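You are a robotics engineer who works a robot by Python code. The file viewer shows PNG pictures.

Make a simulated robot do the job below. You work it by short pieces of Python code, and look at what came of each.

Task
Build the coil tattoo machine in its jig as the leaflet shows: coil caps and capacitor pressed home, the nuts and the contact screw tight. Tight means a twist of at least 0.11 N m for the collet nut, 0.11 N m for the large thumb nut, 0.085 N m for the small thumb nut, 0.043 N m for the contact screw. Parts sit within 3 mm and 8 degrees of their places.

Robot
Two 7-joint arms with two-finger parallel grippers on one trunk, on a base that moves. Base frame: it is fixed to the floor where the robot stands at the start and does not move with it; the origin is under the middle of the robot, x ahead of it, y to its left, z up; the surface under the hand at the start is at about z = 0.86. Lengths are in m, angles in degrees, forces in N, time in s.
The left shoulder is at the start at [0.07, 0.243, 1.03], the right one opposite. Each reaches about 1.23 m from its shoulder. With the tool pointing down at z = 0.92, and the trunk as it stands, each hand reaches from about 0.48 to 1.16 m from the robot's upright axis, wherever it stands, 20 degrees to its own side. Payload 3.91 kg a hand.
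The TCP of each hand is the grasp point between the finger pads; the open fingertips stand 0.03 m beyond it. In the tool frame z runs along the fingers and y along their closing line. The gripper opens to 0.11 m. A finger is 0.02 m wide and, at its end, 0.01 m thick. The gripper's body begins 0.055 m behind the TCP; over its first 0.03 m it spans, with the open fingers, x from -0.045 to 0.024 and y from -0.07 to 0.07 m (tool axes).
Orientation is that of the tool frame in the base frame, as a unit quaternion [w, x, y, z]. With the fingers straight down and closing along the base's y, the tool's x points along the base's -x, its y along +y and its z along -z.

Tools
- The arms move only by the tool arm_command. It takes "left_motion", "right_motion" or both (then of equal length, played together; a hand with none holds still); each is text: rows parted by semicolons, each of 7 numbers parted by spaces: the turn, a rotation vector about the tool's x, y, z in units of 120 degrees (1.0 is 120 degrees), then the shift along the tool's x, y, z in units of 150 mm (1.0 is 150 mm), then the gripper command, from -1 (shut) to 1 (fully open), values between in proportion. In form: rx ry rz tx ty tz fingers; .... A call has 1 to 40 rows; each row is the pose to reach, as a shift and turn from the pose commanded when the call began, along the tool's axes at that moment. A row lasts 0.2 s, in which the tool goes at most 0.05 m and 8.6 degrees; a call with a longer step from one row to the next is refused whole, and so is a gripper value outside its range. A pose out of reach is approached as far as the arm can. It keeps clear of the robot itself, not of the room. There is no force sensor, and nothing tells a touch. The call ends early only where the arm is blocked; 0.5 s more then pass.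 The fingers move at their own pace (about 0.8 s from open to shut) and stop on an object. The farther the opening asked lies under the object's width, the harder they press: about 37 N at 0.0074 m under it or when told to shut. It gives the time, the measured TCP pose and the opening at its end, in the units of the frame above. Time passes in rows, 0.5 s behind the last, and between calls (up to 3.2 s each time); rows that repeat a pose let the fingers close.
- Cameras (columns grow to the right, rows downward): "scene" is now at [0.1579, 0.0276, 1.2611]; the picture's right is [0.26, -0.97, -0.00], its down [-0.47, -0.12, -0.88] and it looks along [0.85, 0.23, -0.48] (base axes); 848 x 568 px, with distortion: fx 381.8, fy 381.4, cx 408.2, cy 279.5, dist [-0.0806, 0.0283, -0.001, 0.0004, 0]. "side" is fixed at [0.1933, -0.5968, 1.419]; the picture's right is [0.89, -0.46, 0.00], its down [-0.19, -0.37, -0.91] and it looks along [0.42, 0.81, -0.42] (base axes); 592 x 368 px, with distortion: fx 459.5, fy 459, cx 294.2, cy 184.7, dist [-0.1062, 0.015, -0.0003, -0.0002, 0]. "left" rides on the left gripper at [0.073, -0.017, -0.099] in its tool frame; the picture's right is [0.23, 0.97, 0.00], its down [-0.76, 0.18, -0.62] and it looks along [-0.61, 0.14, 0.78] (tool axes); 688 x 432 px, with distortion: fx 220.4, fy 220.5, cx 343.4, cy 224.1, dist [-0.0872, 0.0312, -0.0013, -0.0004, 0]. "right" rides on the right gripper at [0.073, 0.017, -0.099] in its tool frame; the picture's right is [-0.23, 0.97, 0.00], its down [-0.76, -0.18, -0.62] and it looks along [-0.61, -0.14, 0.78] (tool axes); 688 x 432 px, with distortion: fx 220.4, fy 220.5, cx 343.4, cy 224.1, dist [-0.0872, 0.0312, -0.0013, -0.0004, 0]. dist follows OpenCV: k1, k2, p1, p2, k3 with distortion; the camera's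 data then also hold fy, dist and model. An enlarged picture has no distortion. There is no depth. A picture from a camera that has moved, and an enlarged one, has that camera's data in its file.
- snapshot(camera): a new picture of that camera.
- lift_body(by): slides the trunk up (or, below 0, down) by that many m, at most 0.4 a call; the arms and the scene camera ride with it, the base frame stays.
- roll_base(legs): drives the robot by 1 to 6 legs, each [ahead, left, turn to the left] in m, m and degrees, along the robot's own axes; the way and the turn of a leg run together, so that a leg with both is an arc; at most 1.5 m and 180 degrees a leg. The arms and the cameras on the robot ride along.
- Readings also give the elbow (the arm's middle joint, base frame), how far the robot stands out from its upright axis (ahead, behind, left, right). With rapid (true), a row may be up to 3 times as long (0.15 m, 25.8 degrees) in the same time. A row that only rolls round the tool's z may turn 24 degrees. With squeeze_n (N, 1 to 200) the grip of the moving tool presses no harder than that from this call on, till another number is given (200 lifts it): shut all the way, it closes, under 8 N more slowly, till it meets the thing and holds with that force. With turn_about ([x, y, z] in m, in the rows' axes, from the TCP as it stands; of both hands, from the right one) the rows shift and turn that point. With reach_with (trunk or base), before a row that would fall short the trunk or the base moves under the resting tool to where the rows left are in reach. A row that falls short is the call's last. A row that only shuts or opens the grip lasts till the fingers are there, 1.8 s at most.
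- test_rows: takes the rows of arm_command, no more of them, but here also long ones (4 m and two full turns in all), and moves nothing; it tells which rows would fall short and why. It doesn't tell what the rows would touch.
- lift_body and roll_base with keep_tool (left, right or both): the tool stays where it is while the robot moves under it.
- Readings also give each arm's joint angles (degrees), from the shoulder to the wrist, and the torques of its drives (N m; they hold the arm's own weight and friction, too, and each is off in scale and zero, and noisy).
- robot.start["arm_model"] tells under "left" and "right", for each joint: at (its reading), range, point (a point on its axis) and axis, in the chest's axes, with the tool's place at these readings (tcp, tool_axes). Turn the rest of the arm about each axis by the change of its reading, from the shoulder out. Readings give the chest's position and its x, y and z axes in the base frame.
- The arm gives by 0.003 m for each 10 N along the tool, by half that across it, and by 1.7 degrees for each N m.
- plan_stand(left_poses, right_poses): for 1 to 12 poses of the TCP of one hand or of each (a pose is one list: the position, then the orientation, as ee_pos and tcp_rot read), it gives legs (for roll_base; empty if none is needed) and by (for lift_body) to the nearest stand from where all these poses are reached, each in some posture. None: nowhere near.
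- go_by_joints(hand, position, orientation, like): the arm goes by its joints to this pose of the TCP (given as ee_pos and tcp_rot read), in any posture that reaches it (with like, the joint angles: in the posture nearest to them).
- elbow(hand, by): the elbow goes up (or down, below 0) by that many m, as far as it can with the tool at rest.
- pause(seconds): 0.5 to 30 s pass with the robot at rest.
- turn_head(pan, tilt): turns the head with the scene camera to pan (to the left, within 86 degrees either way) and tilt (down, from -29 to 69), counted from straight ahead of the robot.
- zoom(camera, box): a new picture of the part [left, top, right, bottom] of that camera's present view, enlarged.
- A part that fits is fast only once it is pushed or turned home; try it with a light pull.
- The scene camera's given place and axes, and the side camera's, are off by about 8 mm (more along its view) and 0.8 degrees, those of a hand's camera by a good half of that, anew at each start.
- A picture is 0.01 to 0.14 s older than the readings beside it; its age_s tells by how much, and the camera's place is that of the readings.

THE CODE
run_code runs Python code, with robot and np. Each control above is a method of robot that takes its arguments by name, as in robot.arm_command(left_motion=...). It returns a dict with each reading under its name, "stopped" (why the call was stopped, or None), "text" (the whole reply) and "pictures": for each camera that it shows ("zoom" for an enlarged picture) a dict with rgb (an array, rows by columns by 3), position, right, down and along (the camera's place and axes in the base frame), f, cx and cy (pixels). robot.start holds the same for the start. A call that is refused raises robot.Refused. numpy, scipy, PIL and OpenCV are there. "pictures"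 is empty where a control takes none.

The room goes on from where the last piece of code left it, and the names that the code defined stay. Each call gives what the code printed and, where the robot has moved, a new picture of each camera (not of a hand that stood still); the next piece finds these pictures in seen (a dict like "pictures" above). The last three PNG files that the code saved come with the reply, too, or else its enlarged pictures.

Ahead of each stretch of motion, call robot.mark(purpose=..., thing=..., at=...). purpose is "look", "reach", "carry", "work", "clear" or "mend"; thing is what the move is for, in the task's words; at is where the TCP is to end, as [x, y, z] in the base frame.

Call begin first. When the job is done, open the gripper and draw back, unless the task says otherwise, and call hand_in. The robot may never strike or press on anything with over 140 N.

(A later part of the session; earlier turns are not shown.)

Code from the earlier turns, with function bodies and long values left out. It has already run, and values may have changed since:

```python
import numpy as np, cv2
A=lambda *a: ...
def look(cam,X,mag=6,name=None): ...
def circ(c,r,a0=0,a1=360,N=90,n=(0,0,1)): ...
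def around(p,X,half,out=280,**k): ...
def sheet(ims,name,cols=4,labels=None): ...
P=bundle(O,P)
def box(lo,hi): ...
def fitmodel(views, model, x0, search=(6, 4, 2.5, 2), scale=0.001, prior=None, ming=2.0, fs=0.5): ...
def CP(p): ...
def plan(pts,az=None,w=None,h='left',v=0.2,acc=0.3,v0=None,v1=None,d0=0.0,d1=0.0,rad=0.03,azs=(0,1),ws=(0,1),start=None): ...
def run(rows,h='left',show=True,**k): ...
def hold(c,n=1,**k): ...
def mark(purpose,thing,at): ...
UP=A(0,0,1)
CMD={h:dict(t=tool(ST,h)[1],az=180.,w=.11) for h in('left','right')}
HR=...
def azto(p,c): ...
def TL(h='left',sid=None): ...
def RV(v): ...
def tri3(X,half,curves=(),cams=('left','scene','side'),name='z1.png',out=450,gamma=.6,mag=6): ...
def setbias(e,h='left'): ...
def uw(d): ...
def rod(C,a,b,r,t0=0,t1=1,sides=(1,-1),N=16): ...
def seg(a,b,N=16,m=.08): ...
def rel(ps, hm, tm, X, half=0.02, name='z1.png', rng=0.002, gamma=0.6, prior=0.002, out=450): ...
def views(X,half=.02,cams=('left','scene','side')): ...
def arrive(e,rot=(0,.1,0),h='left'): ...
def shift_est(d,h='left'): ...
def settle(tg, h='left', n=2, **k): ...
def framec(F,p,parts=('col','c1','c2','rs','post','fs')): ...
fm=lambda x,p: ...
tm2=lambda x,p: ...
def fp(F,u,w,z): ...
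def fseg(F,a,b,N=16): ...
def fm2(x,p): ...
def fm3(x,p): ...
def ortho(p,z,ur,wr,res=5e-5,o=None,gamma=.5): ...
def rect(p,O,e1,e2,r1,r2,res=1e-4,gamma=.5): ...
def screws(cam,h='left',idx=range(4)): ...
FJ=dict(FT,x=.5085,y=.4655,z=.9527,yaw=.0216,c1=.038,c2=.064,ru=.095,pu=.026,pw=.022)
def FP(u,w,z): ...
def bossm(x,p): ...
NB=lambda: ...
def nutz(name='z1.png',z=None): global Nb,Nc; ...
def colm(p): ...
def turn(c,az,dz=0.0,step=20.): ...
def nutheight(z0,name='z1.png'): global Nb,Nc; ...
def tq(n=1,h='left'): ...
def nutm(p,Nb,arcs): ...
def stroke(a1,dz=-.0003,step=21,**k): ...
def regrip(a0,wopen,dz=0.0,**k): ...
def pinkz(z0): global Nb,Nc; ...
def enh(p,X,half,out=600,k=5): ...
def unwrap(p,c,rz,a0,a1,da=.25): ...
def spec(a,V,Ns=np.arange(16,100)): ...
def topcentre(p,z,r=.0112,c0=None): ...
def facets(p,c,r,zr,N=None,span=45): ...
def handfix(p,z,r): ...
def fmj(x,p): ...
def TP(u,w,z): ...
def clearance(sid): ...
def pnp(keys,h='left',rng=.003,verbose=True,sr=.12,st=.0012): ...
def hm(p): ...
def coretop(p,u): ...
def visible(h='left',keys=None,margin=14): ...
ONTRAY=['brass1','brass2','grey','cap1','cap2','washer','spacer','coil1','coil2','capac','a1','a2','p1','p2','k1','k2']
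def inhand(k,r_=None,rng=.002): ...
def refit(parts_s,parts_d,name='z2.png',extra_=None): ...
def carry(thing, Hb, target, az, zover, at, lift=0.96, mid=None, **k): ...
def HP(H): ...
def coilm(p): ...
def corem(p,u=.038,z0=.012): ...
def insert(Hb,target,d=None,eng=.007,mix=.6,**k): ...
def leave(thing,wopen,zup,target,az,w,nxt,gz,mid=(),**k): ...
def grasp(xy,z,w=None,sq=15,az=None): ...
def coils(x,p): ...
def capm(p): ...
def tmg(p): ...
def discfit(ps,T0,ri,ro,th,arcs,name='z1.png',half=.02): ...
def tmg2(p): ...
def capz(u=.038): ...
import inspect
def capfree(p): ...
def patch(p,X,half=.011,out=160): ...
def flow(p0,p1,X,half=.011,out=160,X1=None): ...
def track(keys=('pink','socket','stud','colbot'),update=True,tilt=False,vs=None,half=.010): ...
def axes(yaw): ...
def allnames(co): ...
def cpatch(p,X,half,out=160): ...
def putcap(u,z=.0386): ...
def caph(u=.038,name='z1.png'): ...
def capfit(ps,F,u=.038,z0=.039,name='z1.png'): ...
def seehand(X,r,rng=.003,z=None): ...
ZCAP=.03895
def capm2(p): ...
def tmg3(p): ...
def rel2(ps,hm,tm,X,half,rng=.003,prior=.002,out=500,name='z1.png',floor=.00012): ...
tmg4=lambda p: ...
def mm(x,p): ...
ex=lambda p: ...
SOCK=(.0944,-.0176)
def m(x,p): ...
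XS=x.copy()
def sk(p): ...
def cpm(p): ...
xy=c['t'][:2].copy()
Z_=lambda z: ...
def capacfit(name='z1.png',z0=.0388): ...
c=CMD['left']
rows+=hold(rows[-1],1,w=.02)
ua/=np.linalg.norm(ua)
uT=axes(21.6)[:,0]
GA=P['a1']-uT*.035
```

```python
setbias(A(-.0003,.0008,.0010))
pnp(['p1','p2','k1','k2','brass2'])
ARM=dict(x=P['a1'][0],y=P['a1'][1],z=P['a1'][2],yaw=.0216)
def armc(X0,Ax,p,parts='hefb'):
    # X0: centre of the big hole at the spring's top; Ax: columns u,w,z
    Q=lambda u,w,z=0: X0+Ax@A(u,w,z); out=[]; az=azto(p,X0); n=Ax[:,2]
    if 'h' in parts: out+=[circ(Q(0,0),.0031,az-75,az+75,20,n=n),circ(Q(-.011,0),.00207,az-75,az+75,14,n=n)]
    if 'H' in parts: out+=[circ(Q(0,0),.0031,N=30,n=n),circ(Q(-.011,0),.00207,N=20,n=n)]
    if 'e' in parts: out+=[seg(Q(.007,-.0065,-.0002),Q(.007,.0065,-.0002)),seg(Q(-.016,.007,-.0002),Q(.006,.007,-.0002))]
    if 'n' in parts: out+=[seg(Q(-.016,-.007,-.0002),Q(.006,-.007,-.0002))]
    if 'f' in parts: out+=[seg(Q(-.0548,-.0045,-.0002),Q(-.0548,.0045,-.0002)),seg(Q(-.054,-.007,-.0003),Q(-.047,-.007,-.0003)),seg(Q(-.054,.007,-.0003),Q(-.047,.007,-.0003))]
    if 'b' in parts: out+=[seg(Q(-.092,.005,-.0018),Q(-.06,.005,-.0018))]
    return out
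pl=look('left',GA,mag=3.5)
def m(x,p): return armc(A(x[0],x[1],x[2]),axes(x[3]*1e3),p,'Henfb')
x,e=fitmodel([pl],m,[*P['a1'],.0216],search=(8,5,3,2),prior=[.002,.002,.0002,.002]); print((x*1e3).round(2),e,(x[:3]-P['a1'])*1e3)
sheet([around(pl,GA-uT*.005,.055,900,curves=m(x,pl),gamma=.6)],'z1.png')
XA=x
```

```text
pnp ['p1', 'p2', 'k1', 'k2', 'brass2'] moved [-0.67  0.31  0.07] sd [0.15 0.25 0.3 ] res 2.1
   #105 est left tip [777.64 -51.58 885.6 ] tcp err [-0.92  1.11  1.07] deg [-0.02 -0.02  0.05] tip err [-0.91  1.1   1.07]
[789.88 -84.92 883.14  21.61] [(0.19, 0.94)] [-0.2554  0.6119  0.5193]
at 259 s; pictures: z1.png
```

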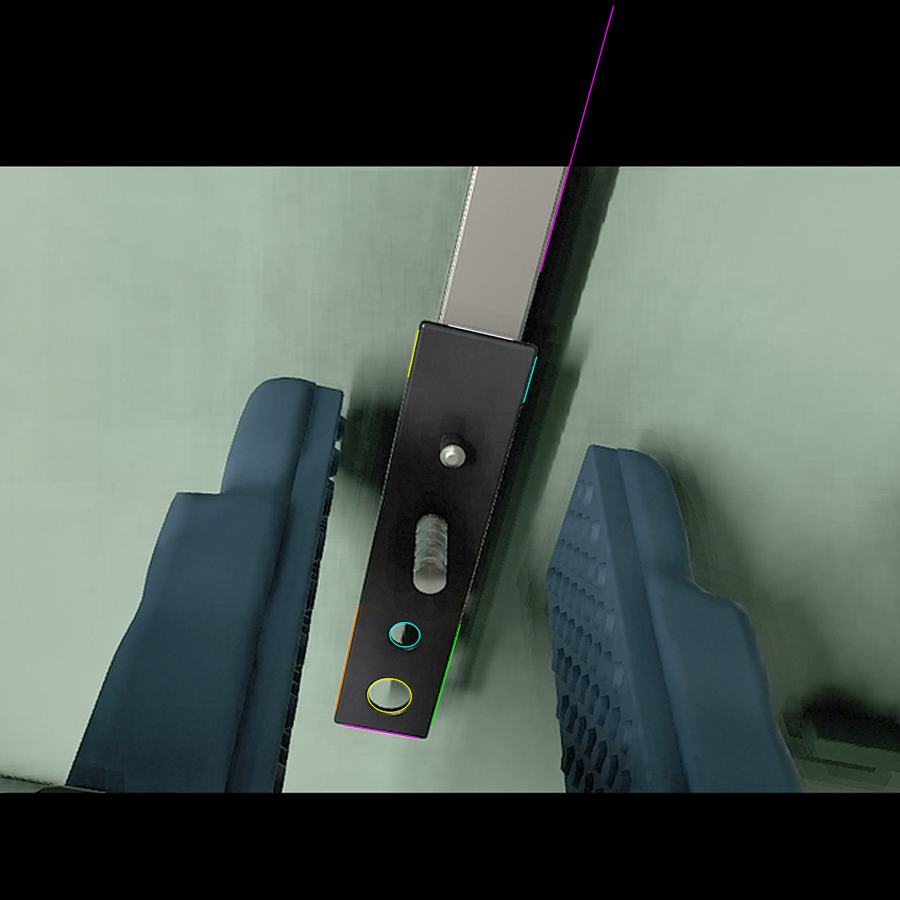

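```python
g=XA[:3]-uT*.036
r=grasp(g[:2],XA[2]-.0047,sq=20)
def armhand(parts='Hefb',name='z1.png',x0=None):
    R_,t_=TL(); pl=look('left',HP(A(-.005,0,.026)),mag=3.2)
    def pose(x): return t_+R_@A(x[0],x[1],x[2]), R_@RV([x[4],x[5],x[3]])@np.array([[-1,0,0],[0,1,0],[0,0,-1.]])
    m=lambda x,p: armc(*pose(x),p,parts)
    x,e=fitmodel([pl],m,x0 if x0 is not None else [-.036,0,.0253,0,0,0],search=(8,5,3,2),prior=[.002,.001,.001,.02,.01,.01]); print('armature in hand',(x[:3]*1e3).round(2),np.degrees(x[3:]).round(2),e)
    sheet([around(pl,HP(A(-.005,0,.026)),.045,900,curves=m(x,pl),gamma=.6)],name); return x
HA=armhand()
```

```text
#106 t=262.3 left cmd [777.5 -52.6 907.4] az 111.6 read-cmd [-0.7  1.7  1.6] [0.19 0.28 0.  ] cam-cmd [-0.3  1.5  0.9] [0.13 0.29 0.04] w 0.0129 stopped None
   q [92.0, 22.2, -97.4, 95.2, 90.9, -83.2, 4.5] tq [46.17, -0.39, 19.1, 1.25, 0.04, -0.17, 0.25] chest z 1.1517 [170.0, -170.0]
armature in hand [-37.16  -0.04  27.24] [ 0.17  0.09 -2.33] [(0.17, 0.83)]
at 262 s; pictures: scene, left, side, z1.png
```

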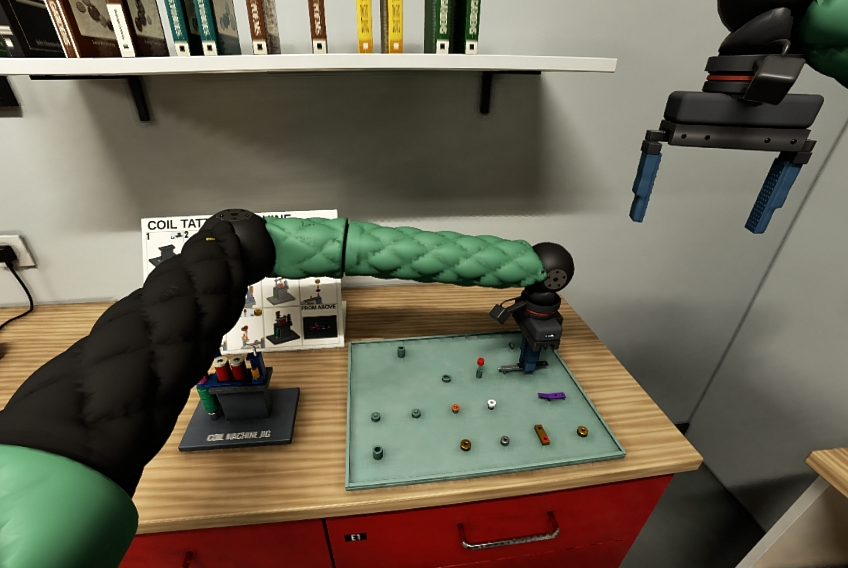

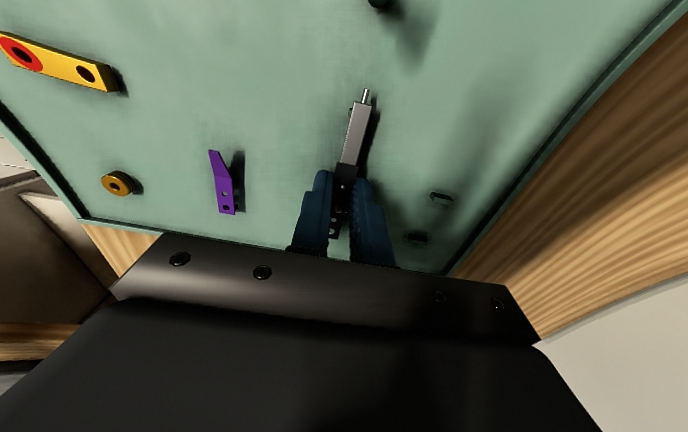

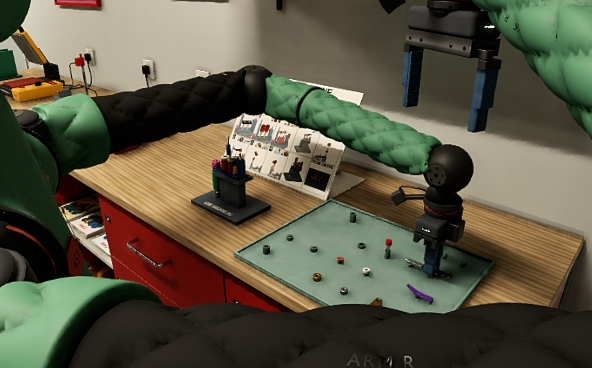

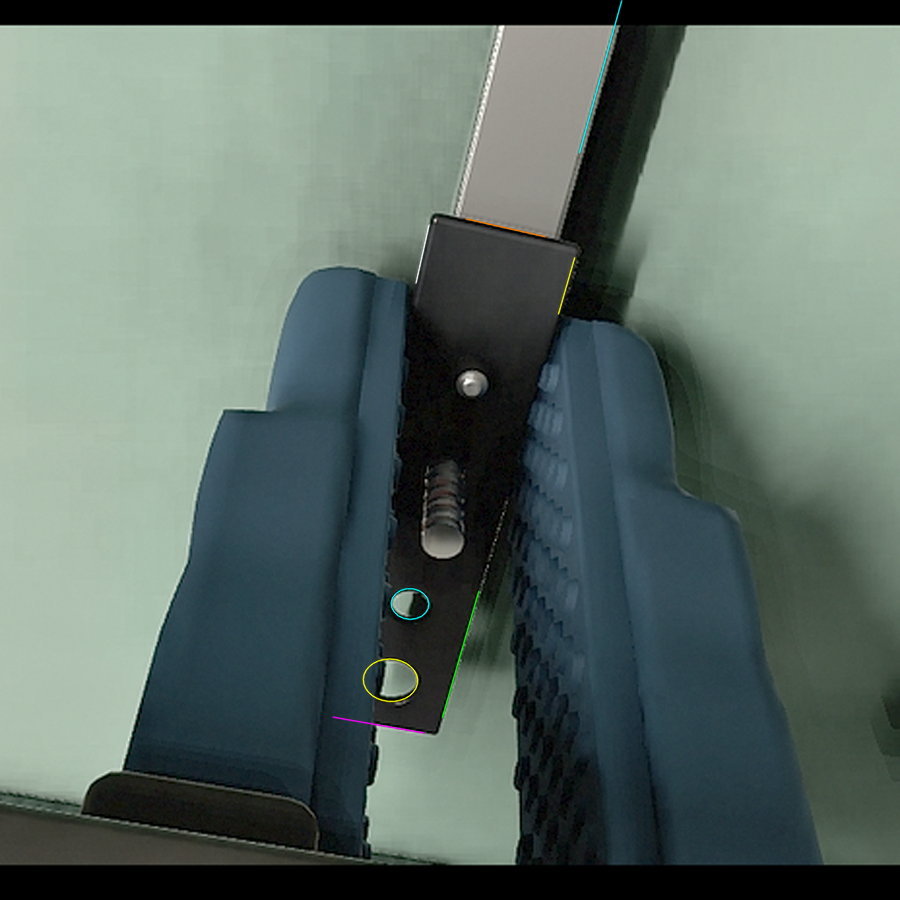

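```python
def armhand(parts='He',name='z1.png',x0=None,tilt=.002):
    R_,t_=TL(); pl=look('left',HP(A(-.005,0,.026)),mag=3.2)
    def pose(x): return t_+R_@A(x[0],x[1],x[2]), R_@RV([x[4],x[5],x[3]])@np.array([[-1,0,0],[0,1,0],[0,0,-1.]])
    def m(x,p):
        X0,Ax=pose(x); Q=lambda u,w,z=0: X0+Ax@A(u,w,z)
        return armc(X0,Ax,p,parts)+[seg(Q(-.054,-.007,-.0003),Q(-.048,-.007,-.0003)),seg(Q(-.054,.007,-.0003),Q(-.048,.007,-.0003))]
    x,e=fitmodel([pl],m,x0 if x0 is not None else [-.0355,0,.0253,0,0,0],search=(6,4,3,2),prior=[.002,.001,.0002,.02,tilt,tilt]); print('armature in hand',(x[:3]*1e3).round(2),np.degrees(x[3:]).round(2),e)
    sheet([around(pl,HP(A(-.005,0,.026)),.045,700,curves=m(x,pl),gamma=.6)],name); return x
HA=armhand(); HAb=HA[:3]+A(0,0,.0015)
for k in('a1','a2'): ONTRAY.remove(k)
AZW=FJ['yaw']*1e3+90+.2
r=carry('armature bar',HAb,FP(.095,0,.0700),AZW,.08,FP(.095,0,.050),lift=.965,mid=[FP(.23,0,.082),FP(.099,0,.082)])
track(keys=('pink','socket','colbot','cap1'))
tri3(FP(.088,0,.063),.022,curves=[circ(HP(HA[:3]),.0031),circ(HP(HA[:3]+A(.011,0,0)),.002),circ(FP(.095,0,.065),.0025)],out=520,name='z2.png')
```

```text
armature in hand [-37.88   0.08  27.95] [ 0.03 -0.01 -1.38] [(0.2, 0.85)]
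21 [582,60,883] [582,60,893] [582,60,912] [577,60,942] [548,55,965] [512,50,976] [474,44,983] [437,38,990] [399,32,997] [362,27,1003] [324,21,1010] [287,15,1017] [249,10,1023] [212,5,1029] [174,2,1033] [135,1,1033] [103,2,1033] [82,2,1033] [70,2,1032] [60,2,1026] [58,2,1021]
#107 t=267.5 left cmd [ 530.3  413.4 1051.4] az 111.4 read-cmd [-0.3 -0.5  3.9] [-0.09  0.06  0.22] cam-cmd [0.  0.8 3.2] [-0.13  0.02  0.15] w 0.0129 stopped None
   q [102.2, 81.8, -90.3, 132.3, 98.9, -97.4, -17.3] tq [15.95, -6.54, 15.6, -0.9, -0.03, -0.08, 0.2] chest z 1.1542 [150.0, -190.0]
frame moved (u,w,z) [ 0.1  -0.02 -0.  ] turn (yaw,pitch,roll) [0.01] n 2 rms 0.01
  from ref [ 0.1  -0.02  0.  ] 0.01
at 268 s; pictures: scene, left, side, z1.png, z2.png
```

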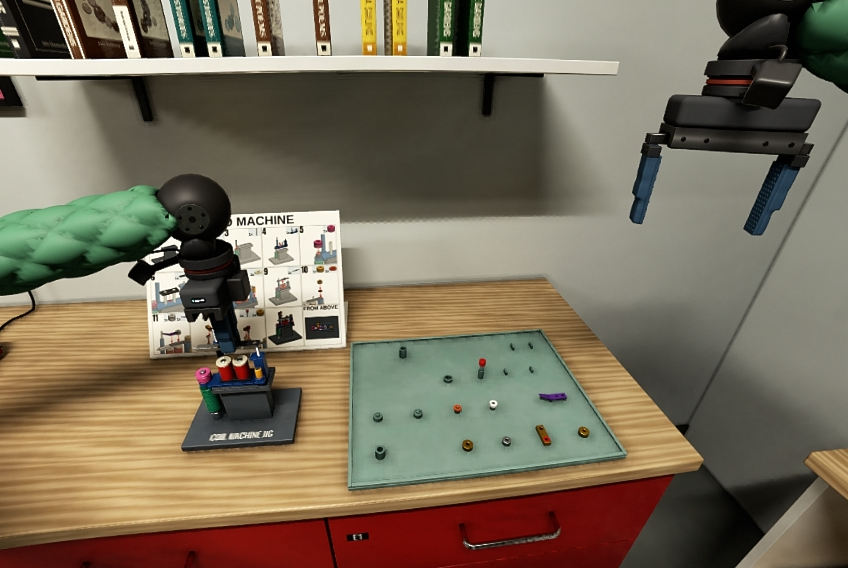

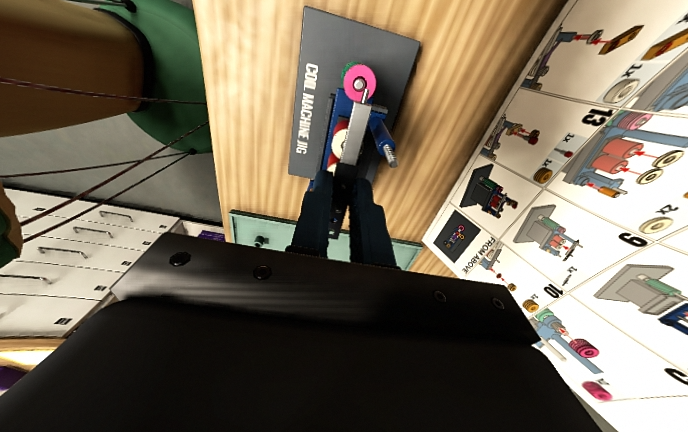

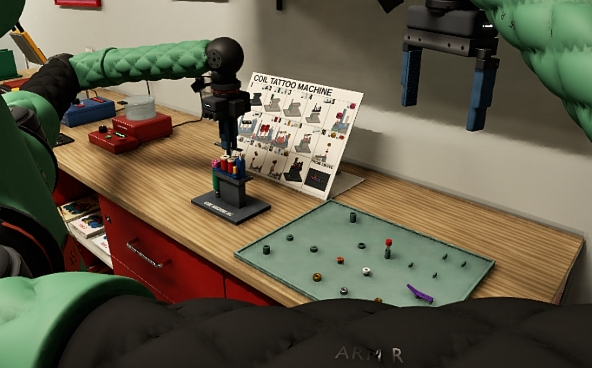

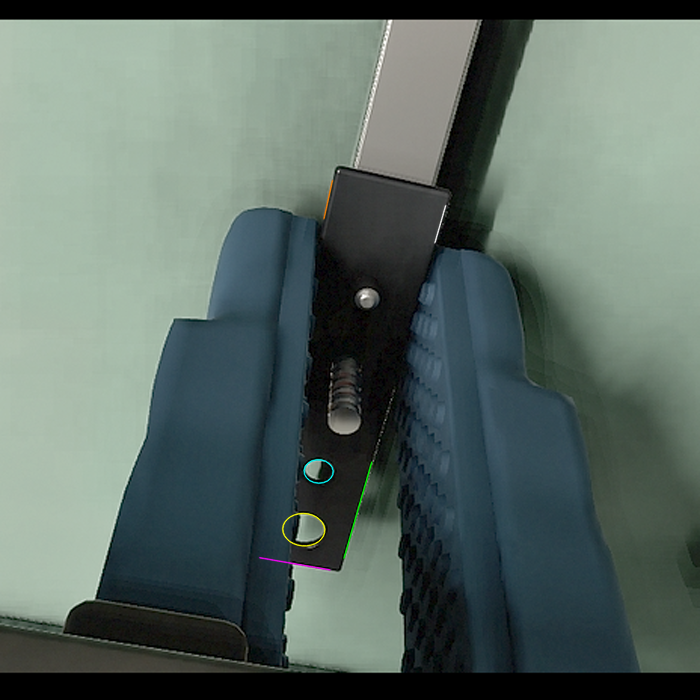

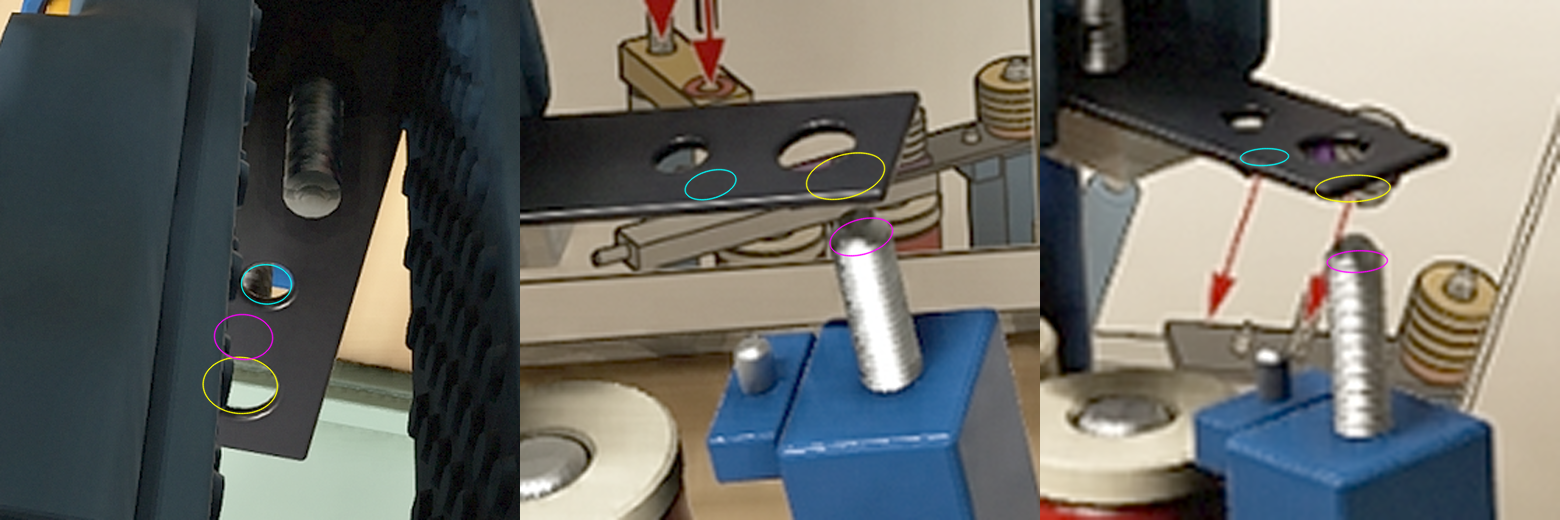

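```python
HA=A(-.0356,0,.0254); HAb=HA+A(0,0,.0015); FL=np.array([[-1,0,0],[0,1,0],[0,0,-1.]])
setbias(A(-.0002,.0001,.0030))
def arm_h(p):
    R_,t_=TL(); X0=HP(HA); Ax=R_@FL; Q=lambda u,w,z=0: X0+Ax@A(u,w,z); az=azto(p,X0)
    if p['cam']=='left': return [circ(Q(0,0),.0031,az-40,az+75,16),circ(Q(-.011,0),.00207,az-75,az+75,14),seg(Q(.007,-.001,-.0002),Q(.007,.0065,-.0002)),seg(Q(-.014,.007,-.0002),Q(.006,.007,-.0002))]
    return [circ(Q(0,0,-.0001),.0031,az-75,az+75,20),circ(Q(-.011,0,-.0001),.00207,az-75,az+75,14),seg(Q(-.016,.007,-.0002),Q(.003,.007,-.0002)),seg(Q(-.016,-.007,-.0011),Q(.003,-.007,-.0011))]+([seg(Q(.007,-.005,-.0002),Q(.007,.006,-.0002))] if p['cam']=='scene' else [])
def rear_f(p):
    if p['cam']=='left': return [circ(FP(0,0,.0215),.0112,azto(p,FP(0,0,0))+60,azto(p,FP(0,0,0))+300,N=40)][:0]+rod(CP(p),FP(.026,.022,.035),FP(.026,.022,.064),.0055)+[circ(FP(.038,0,ZCAP+.0035),.0108,AZW+40,AZW+130,N=20)]
    az=azto(p,FP(.095,0,0))
    return rod(CP(p),FP(.095,0,.0515),FP(.095,0,.062),.00245,N=12)+[circ(FP(.095,0,.0501),.00245,az-70,az+70,14),circ(FP(.084,0,.0501),.0015,az-60,az+60,8)]+rod(CP(p),FP(.084,0,.0507),FP(.084,0,.053),.0015,N=5)
vs=views(FP(.07,0,.06),.045)
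d=rel2(vs,arm_h,rear_f,FP(.082,0,.063),.028,out=520)
print('hole',uw(HP(HAb)+d-FP(.095,0,0)))
sheet([around(vs['left'],FP(.05,0,.06),.06,700,gamma=.6,curves=rear_f(vs['left']))],'z2.png')
X0=HP(HA)+d; Ax=TL()[0]@FL
tri3(FP(.04,0,.06),.06,cams=('scene','side'),out=700,name='z3.png',curves=[box((-.095,-.005,-.0075),(-.020,.005,-.0015))[:0]@Ax.T+X0][:0]+[seg(X0+Ax@A(-.095,-.005,-.0015),X0+Ax@A(-.05,-.005,-.0015)),seg(X0+Ax@A(-.095,-.005,-.0075),X0+Ax@A(-.05,-.005,-.0075))])
```

```text
left held [-0.26  0.08] rms 0.20 inl 0.78 fixed [ 0.21 -0.79] rms 0.38 inl 0.39 resid [0.56 0.8 ]
   scene held [0.5  1.24] rms 0.29 inl 0.75 fixed [-0.12 -0.03] rms 0.31 inl 0.71 resid [0.1  0.38]
   side held [-1.86  0.72] rms 0.32 inl 0.68 fixed [-0.22 -0.01] rms 0.36 inl 0.65 resid [-1.44 -0.08]
   rel [ 0.69 -0.93 -0.43] sd [0.13 0.13 0.13]
hole [-1.7   0.1  73.62]
at 268 s; pictures: z1.png, z2.png, z3.png
```

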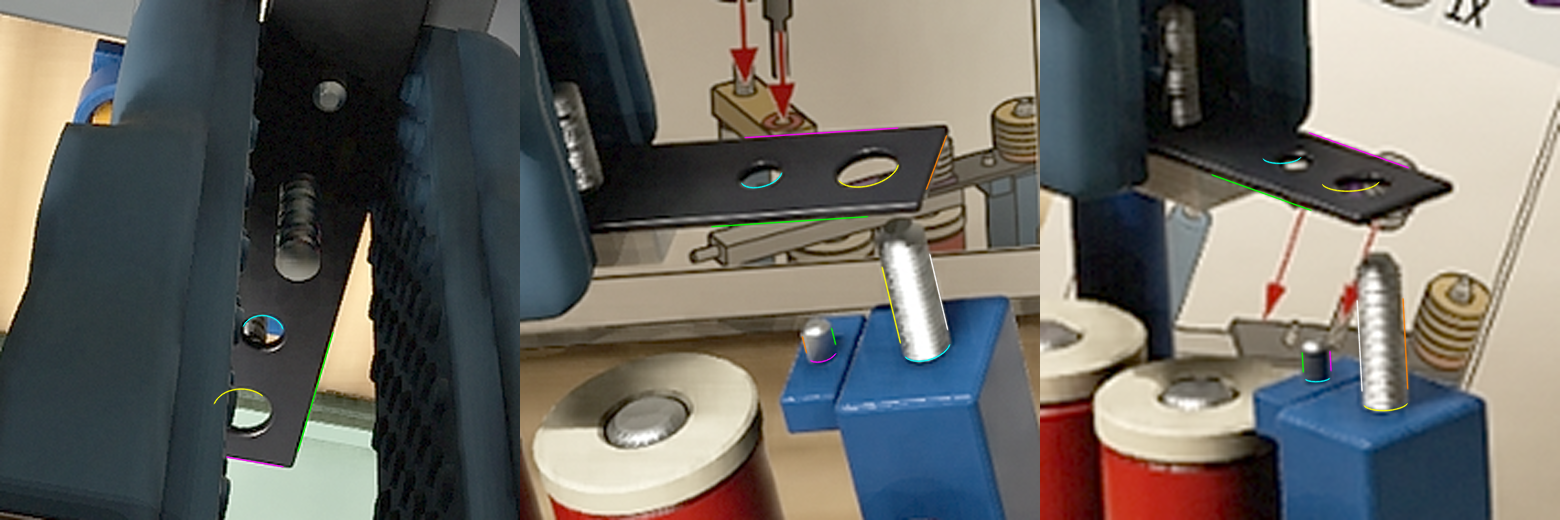

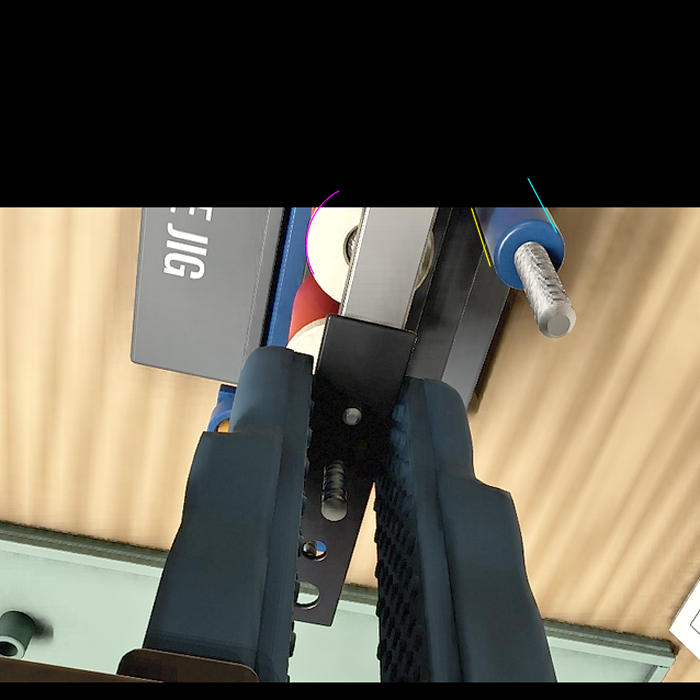

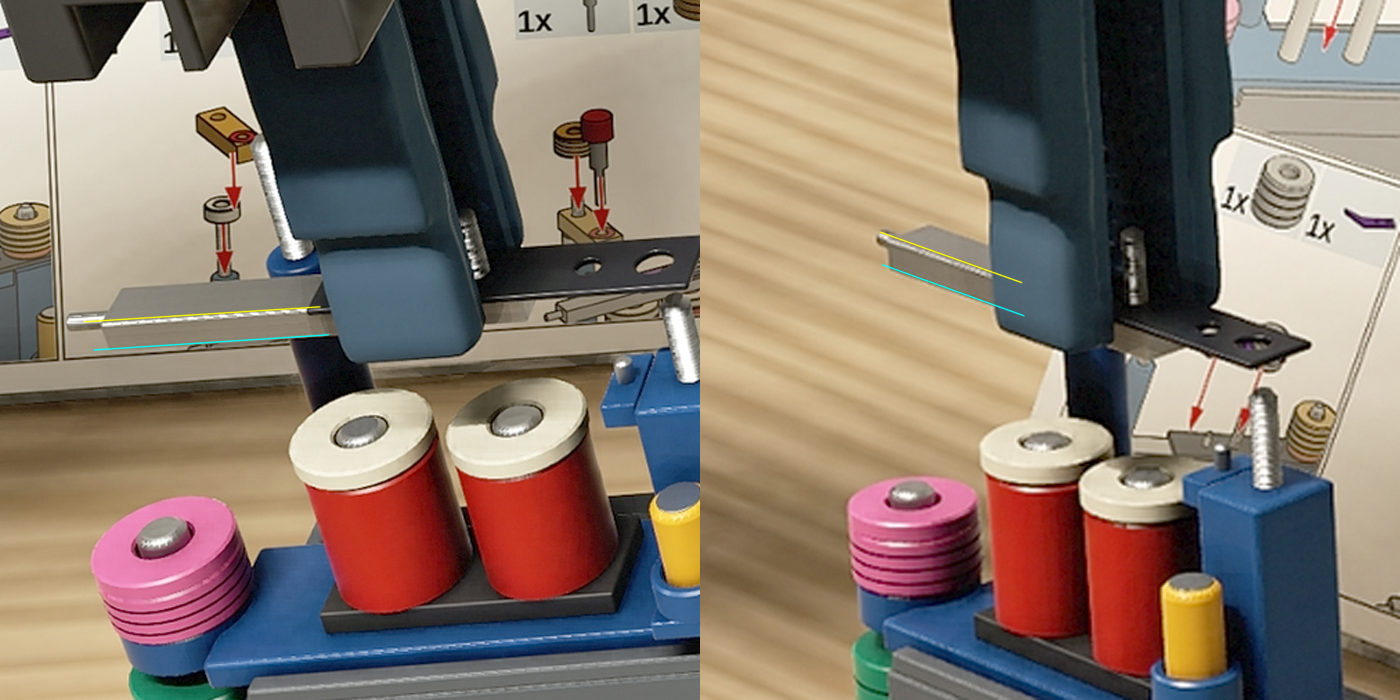

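```python
TH=.001
def arm_m(X0,Ax,p,th=None):
    th=TH if th is None else th
    Q=lambda u,w,z=0: X0+Ax@A(u,w,z); az=azto(p,X0)
    if p['cam']=='left': return [circ(Q(0,0),.0031,az-40,az+75,16),circ(Q(-.011,0),.00207,az-75,az+75,14),seg(Q(.007,-.001,-.0002),Q(.007,.0065,-.0002)),seg(Q(-.014,.007,-.0002),Q(.006,.007,-.0002))]
    out=[circ(Q(0,0,-.0001),.0031,az-65,az+65,20),circ(Q(-.011,0,-.0001),.00207,az-65,az+65,14),circ(Q(0,0,-th),.0031,az+115,az+245,20),circ(Q(-.011,0,-th),.00207,az+115,az+245,14)]
    out+=[seg(Q(-.014,.007,-.0002),Q(.005,.007,-.0002)),seg(Q(-.012,-.007,-th+.0001),Q(.005,-.007,-th+.0001)),seg(Q(.007,-.005,-th+.0001),Q(.007,.006,-th+.0001))]
    return out
Ax=TL()[0]@FL
x,e=fitmodel([vs['scene'],vs['side']],lambda x,p: arm_m(A(x[:3]),Ax,p,x[3]),[*(HP(HA)+d),.001],search=(5,3,2,1.5),prior=[.002,.002,.002,.0005]); print(uw(x[:3]-FP(.095,0,0)),x[3],e); TH=x[3]
sheet([around(p,FP(.088,0,.07),.018,700,curves=arm_m(x[:3],Ax,p),gamma=.6) for p in (vs['scene'],vs['side'])],'z2.png')
shift_est(x[:3]-HP(HA)); HAb=HA+A(0,0,TH)
arm_h=lambda p: arm_m(HP(HA),TL()[0]@FL,p)
def rear_f(p):
    if p['cam']=='left':
        c=FP(.026,.022,.0653); az=azto(p,c)
        return rod(CP(p),FP(.026,.022,.05),FP(.026,.022,.064),.0055)+rod(CP(p),FP(.026,.022,.069),FP(.026,.022,.087),.00245)+[circ(FP(.038,0,ZCAP+.0033),.0110,AZW+40,AZW+130,N=20),circ(c-UP*.0003,.0054,az+100,az+135,8),circ(c-UP*.0003,.0054,az-135,az-100,8),circ(FP(0,0,.0217),.0112,AZW+45,AZW+135,N=20),circ(FP(0,0,.0217),.0112,AZW-135,AZW-45,N=20)]
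    az=azto(p,FP(.095,0,0))
    return rod(CP(p),FP(.095,0,.0515),FP(.095,0,.062),.00245,N=12)+[circ(FP(.095,0,.0501),.00245,az-70,az+70,14),circ(FP(.084,0,.0501),.0015,az-60,az+60,8)]+rod(CP(p),FP(.084,0,.0507),FP(.084,0,.053),.0015,N=5)
vs['left']=look('left',FP(.045,0,.065),mag=2.4)
d=rel2(vs,arm_h,rear_f,FP(.06,0,.063),.06,out=520,rng=.002)
print('hole',uw(HP(HAb)+d-FP(.095,0,0)))
```

```text
[-2.14  0.1  74.68] 0.001175227597386769 [(0.26, 1.0), (0.33, 1.0)]
   left held [-0.3   0.02] rms 0.18 inl 0.81 fixed [-0.57 -0.35] rms 0.35 inl 0.57 resid [0.13 0.22]
   scene held [ 0.03 -0.02] rms 0.31 inl 0.72 fixed [-0.12 -0.03] rms 0.31 inl 0.71 resid [-0.06  0.11]
   side held [-0.14  0.02] rms 0.35 inl 0.68 fixed [-0.22 -0.01] rms 0.36 inl 0.65 resid [-0.17  0.02]
   rel [ 0.18  0.18 -0.02] sd [0.13 0.13 0.13]
hole [-1.96  0.28 73.49]
at 268 s; pictures: z2.png, z1.png
```

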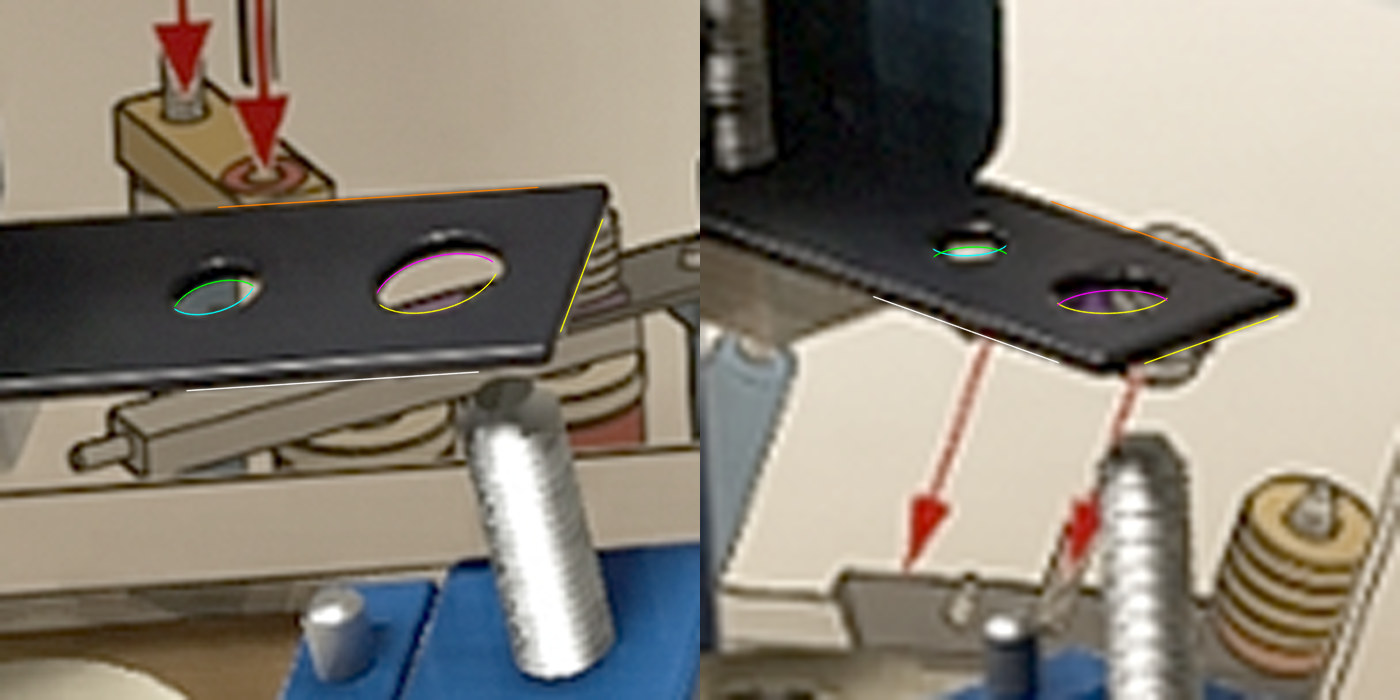

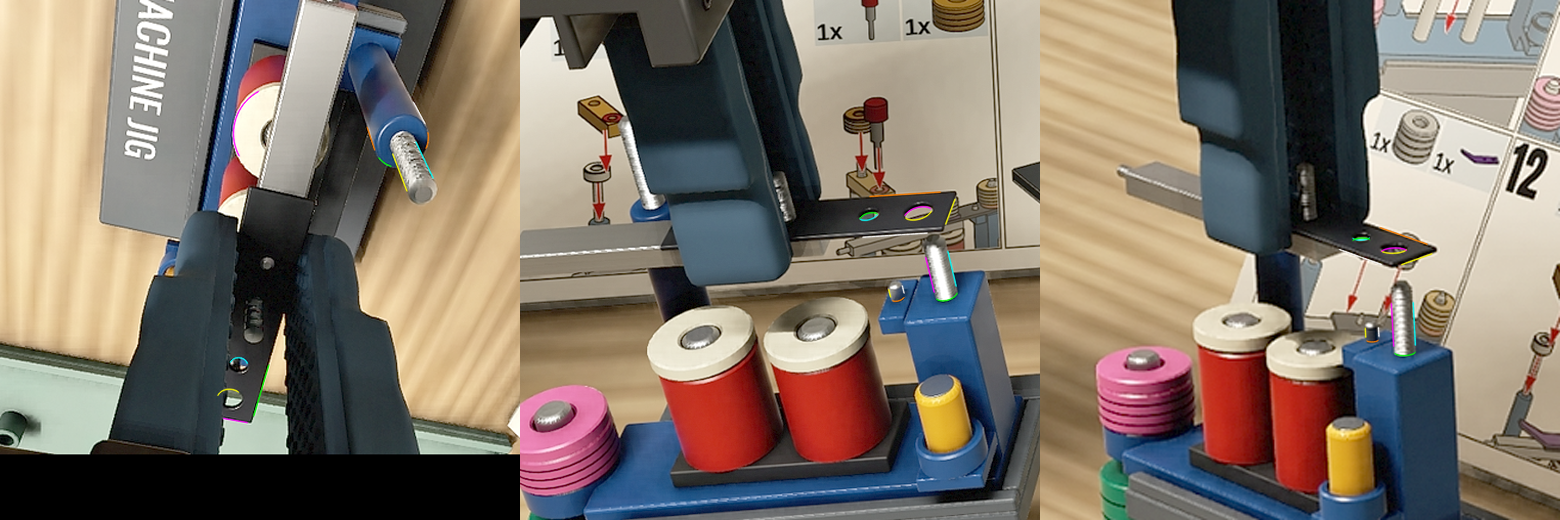

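```python
r=insert(HAb,FP(.095,0,.0562),d=d,eng=.009,v=.025)
vs=views(FP(.08,0,.056),.035); vs['left']=look('left',FP(.045,0,.055),mag=2.4)
def rear_f2(p):
    if p['cam']=='left': return rear_f(p)
    return rod(CP(p),FP(.095,0,.060),FP(.095,0,.064),.00245,N=12)
d=rel2({k:vs[k] for k in('left','scene','side')},arm_h,lambda p: rear_f(p) if p['cam']=='left' else None,FP(.085,0,.055),.022,out=520,rng=.002)
print('hole',uw(HP(HAb)+d-FP(.095,0,0)))
```

```text
#108 t=269.6 left cmd [ 530.8  411.5 1034.1] az 111.4 read-cmd [-1.   0.9  1.3] [-0.09  0.06  0.22] cam-cmd [-1.4 -0.2  0.1] [-0.15  0.08  0.14] w 0.0129 stopped None
   q [100.4, 81.9, -90.9, 132.7, 97.2, -95.7, -17.2] tq [16.66, -5.78, 15.68, -0.01, 0.01, -0.21, 0.18] chest z 1.1542 [150.0, -190.0]
   left held [0.24 0.19] rms 0.41 inl 0.57 fixed [-0.73  0.79] rms 0.39 inl 0.53 resid [0.22 0.31]
   scene held [0.51 1.23] rms 0.35 inl 0.65 fixed [0.05 0.3 ]  resid [-0.06  0.07]
   side held [0.14 1.54] rms 0.35 inl 0.65 fixed [-0.25  0.1 ]  resid [-0.27  0.07]
   rel [ 0.07  0.72 -1.67] sd [0.13 0.14 0.13]
hole [ 0.07  0.72 54.53]
at 270 s; pictures: scene, left, side, z1.png
```

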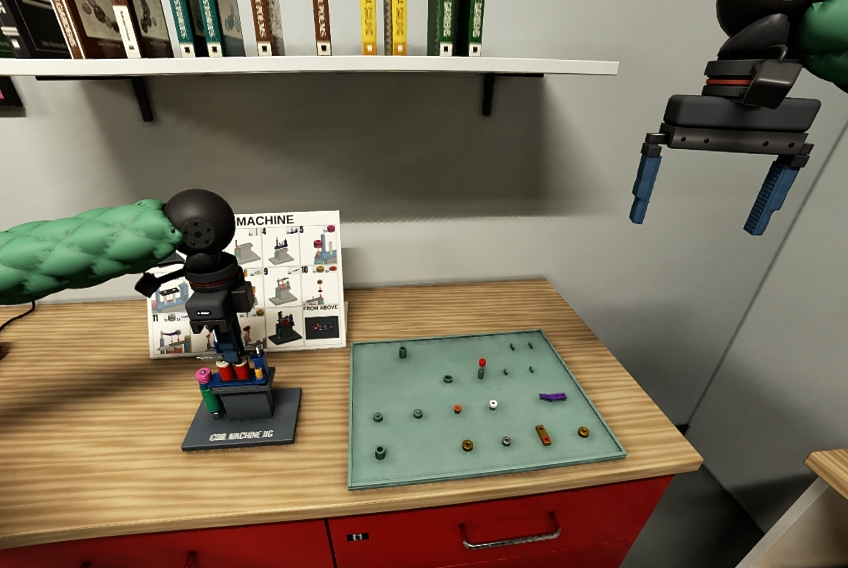

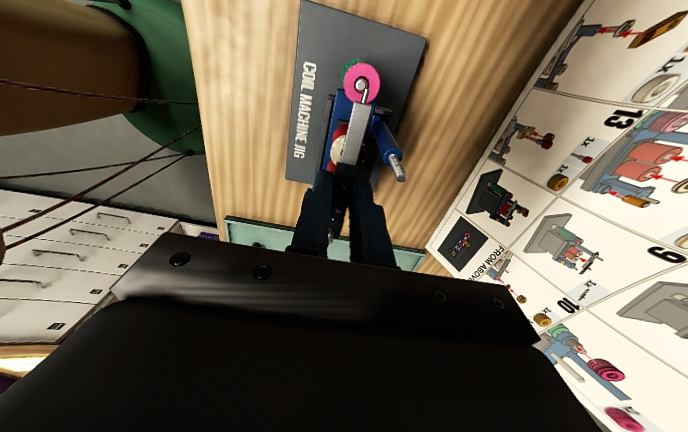

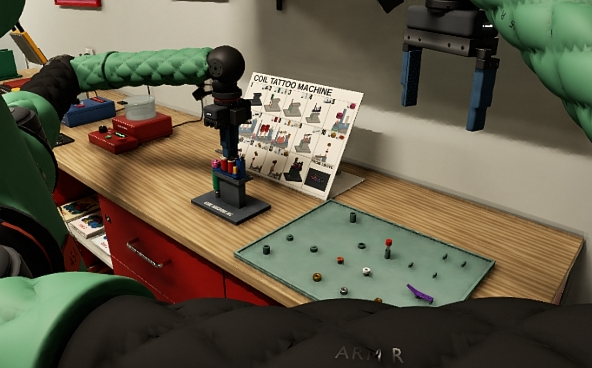

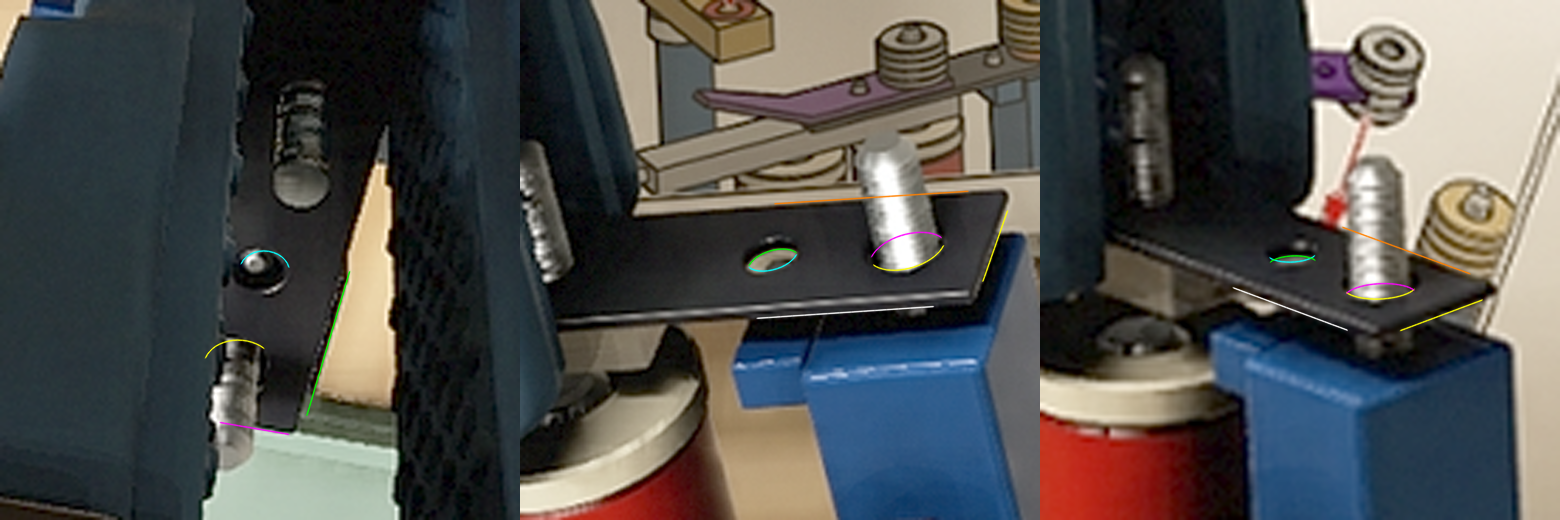

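```python
r=insert(HAb,FP(.095,.0002,.0498),d=d,v=.012)
vs=views(FP(.08,0,.054),.035); vs['left']=look('left',FP(.045,0,.055),mag=2.4)
d=rel2(vs,arm_h,lambda p: rear_f(p) if p['cam']=='left' else None,FP(.085,0,.052),.022,out=520,rng=.002)
print('hole',uw(HP(HAb)+d-FP(.095,0,0)))
tri3(FP(.05,0,.04),.06,cams=('scene','side'),out=700,name='z3.png')
```

```text
#109 t=270.8 left cmd [ 530.3  411.4 1029.4] az 111.4 read-cmd [-1.  -0.6  1.8] [-0.09  0.06  0.22] cam-cmd [-2.4 -1.1  2.8] [0.02 0.09 0.16] w 0.0129 stopped None
   q [100.0, 82.0, -91.0, 132.9, 96.8, -95.4, -17.2] tq [16.01, -5.28, 15.7, 0.37, -0.14, -0.07, 0.17] chest z 1.1542 [150.0, -190.0]
   left held [0.98 1.57] rms 0.41 inl 0.53 fixed [-0.03  0.4 ] rms 0.33 inl 0.57 resid [0.63 0.62]
   scene held [-0.49  0.16] rms 0.48 inl 0.49 fixed [0.05 0.3 ]  resid [-0.11  0.96]
   side held [-0.79 -1.7 ] rms 0.44 inl 0.53 fixed [-0.25  0.1 ]  resid [-0.53 -0.58]
   rel [-0.32  0.36  1.12] sd [0.13 0.15 0.13]
hole [-0.32  0.56 50.92]
at 271 s; pictures: scene, left, side, z1.png, z3.png
```

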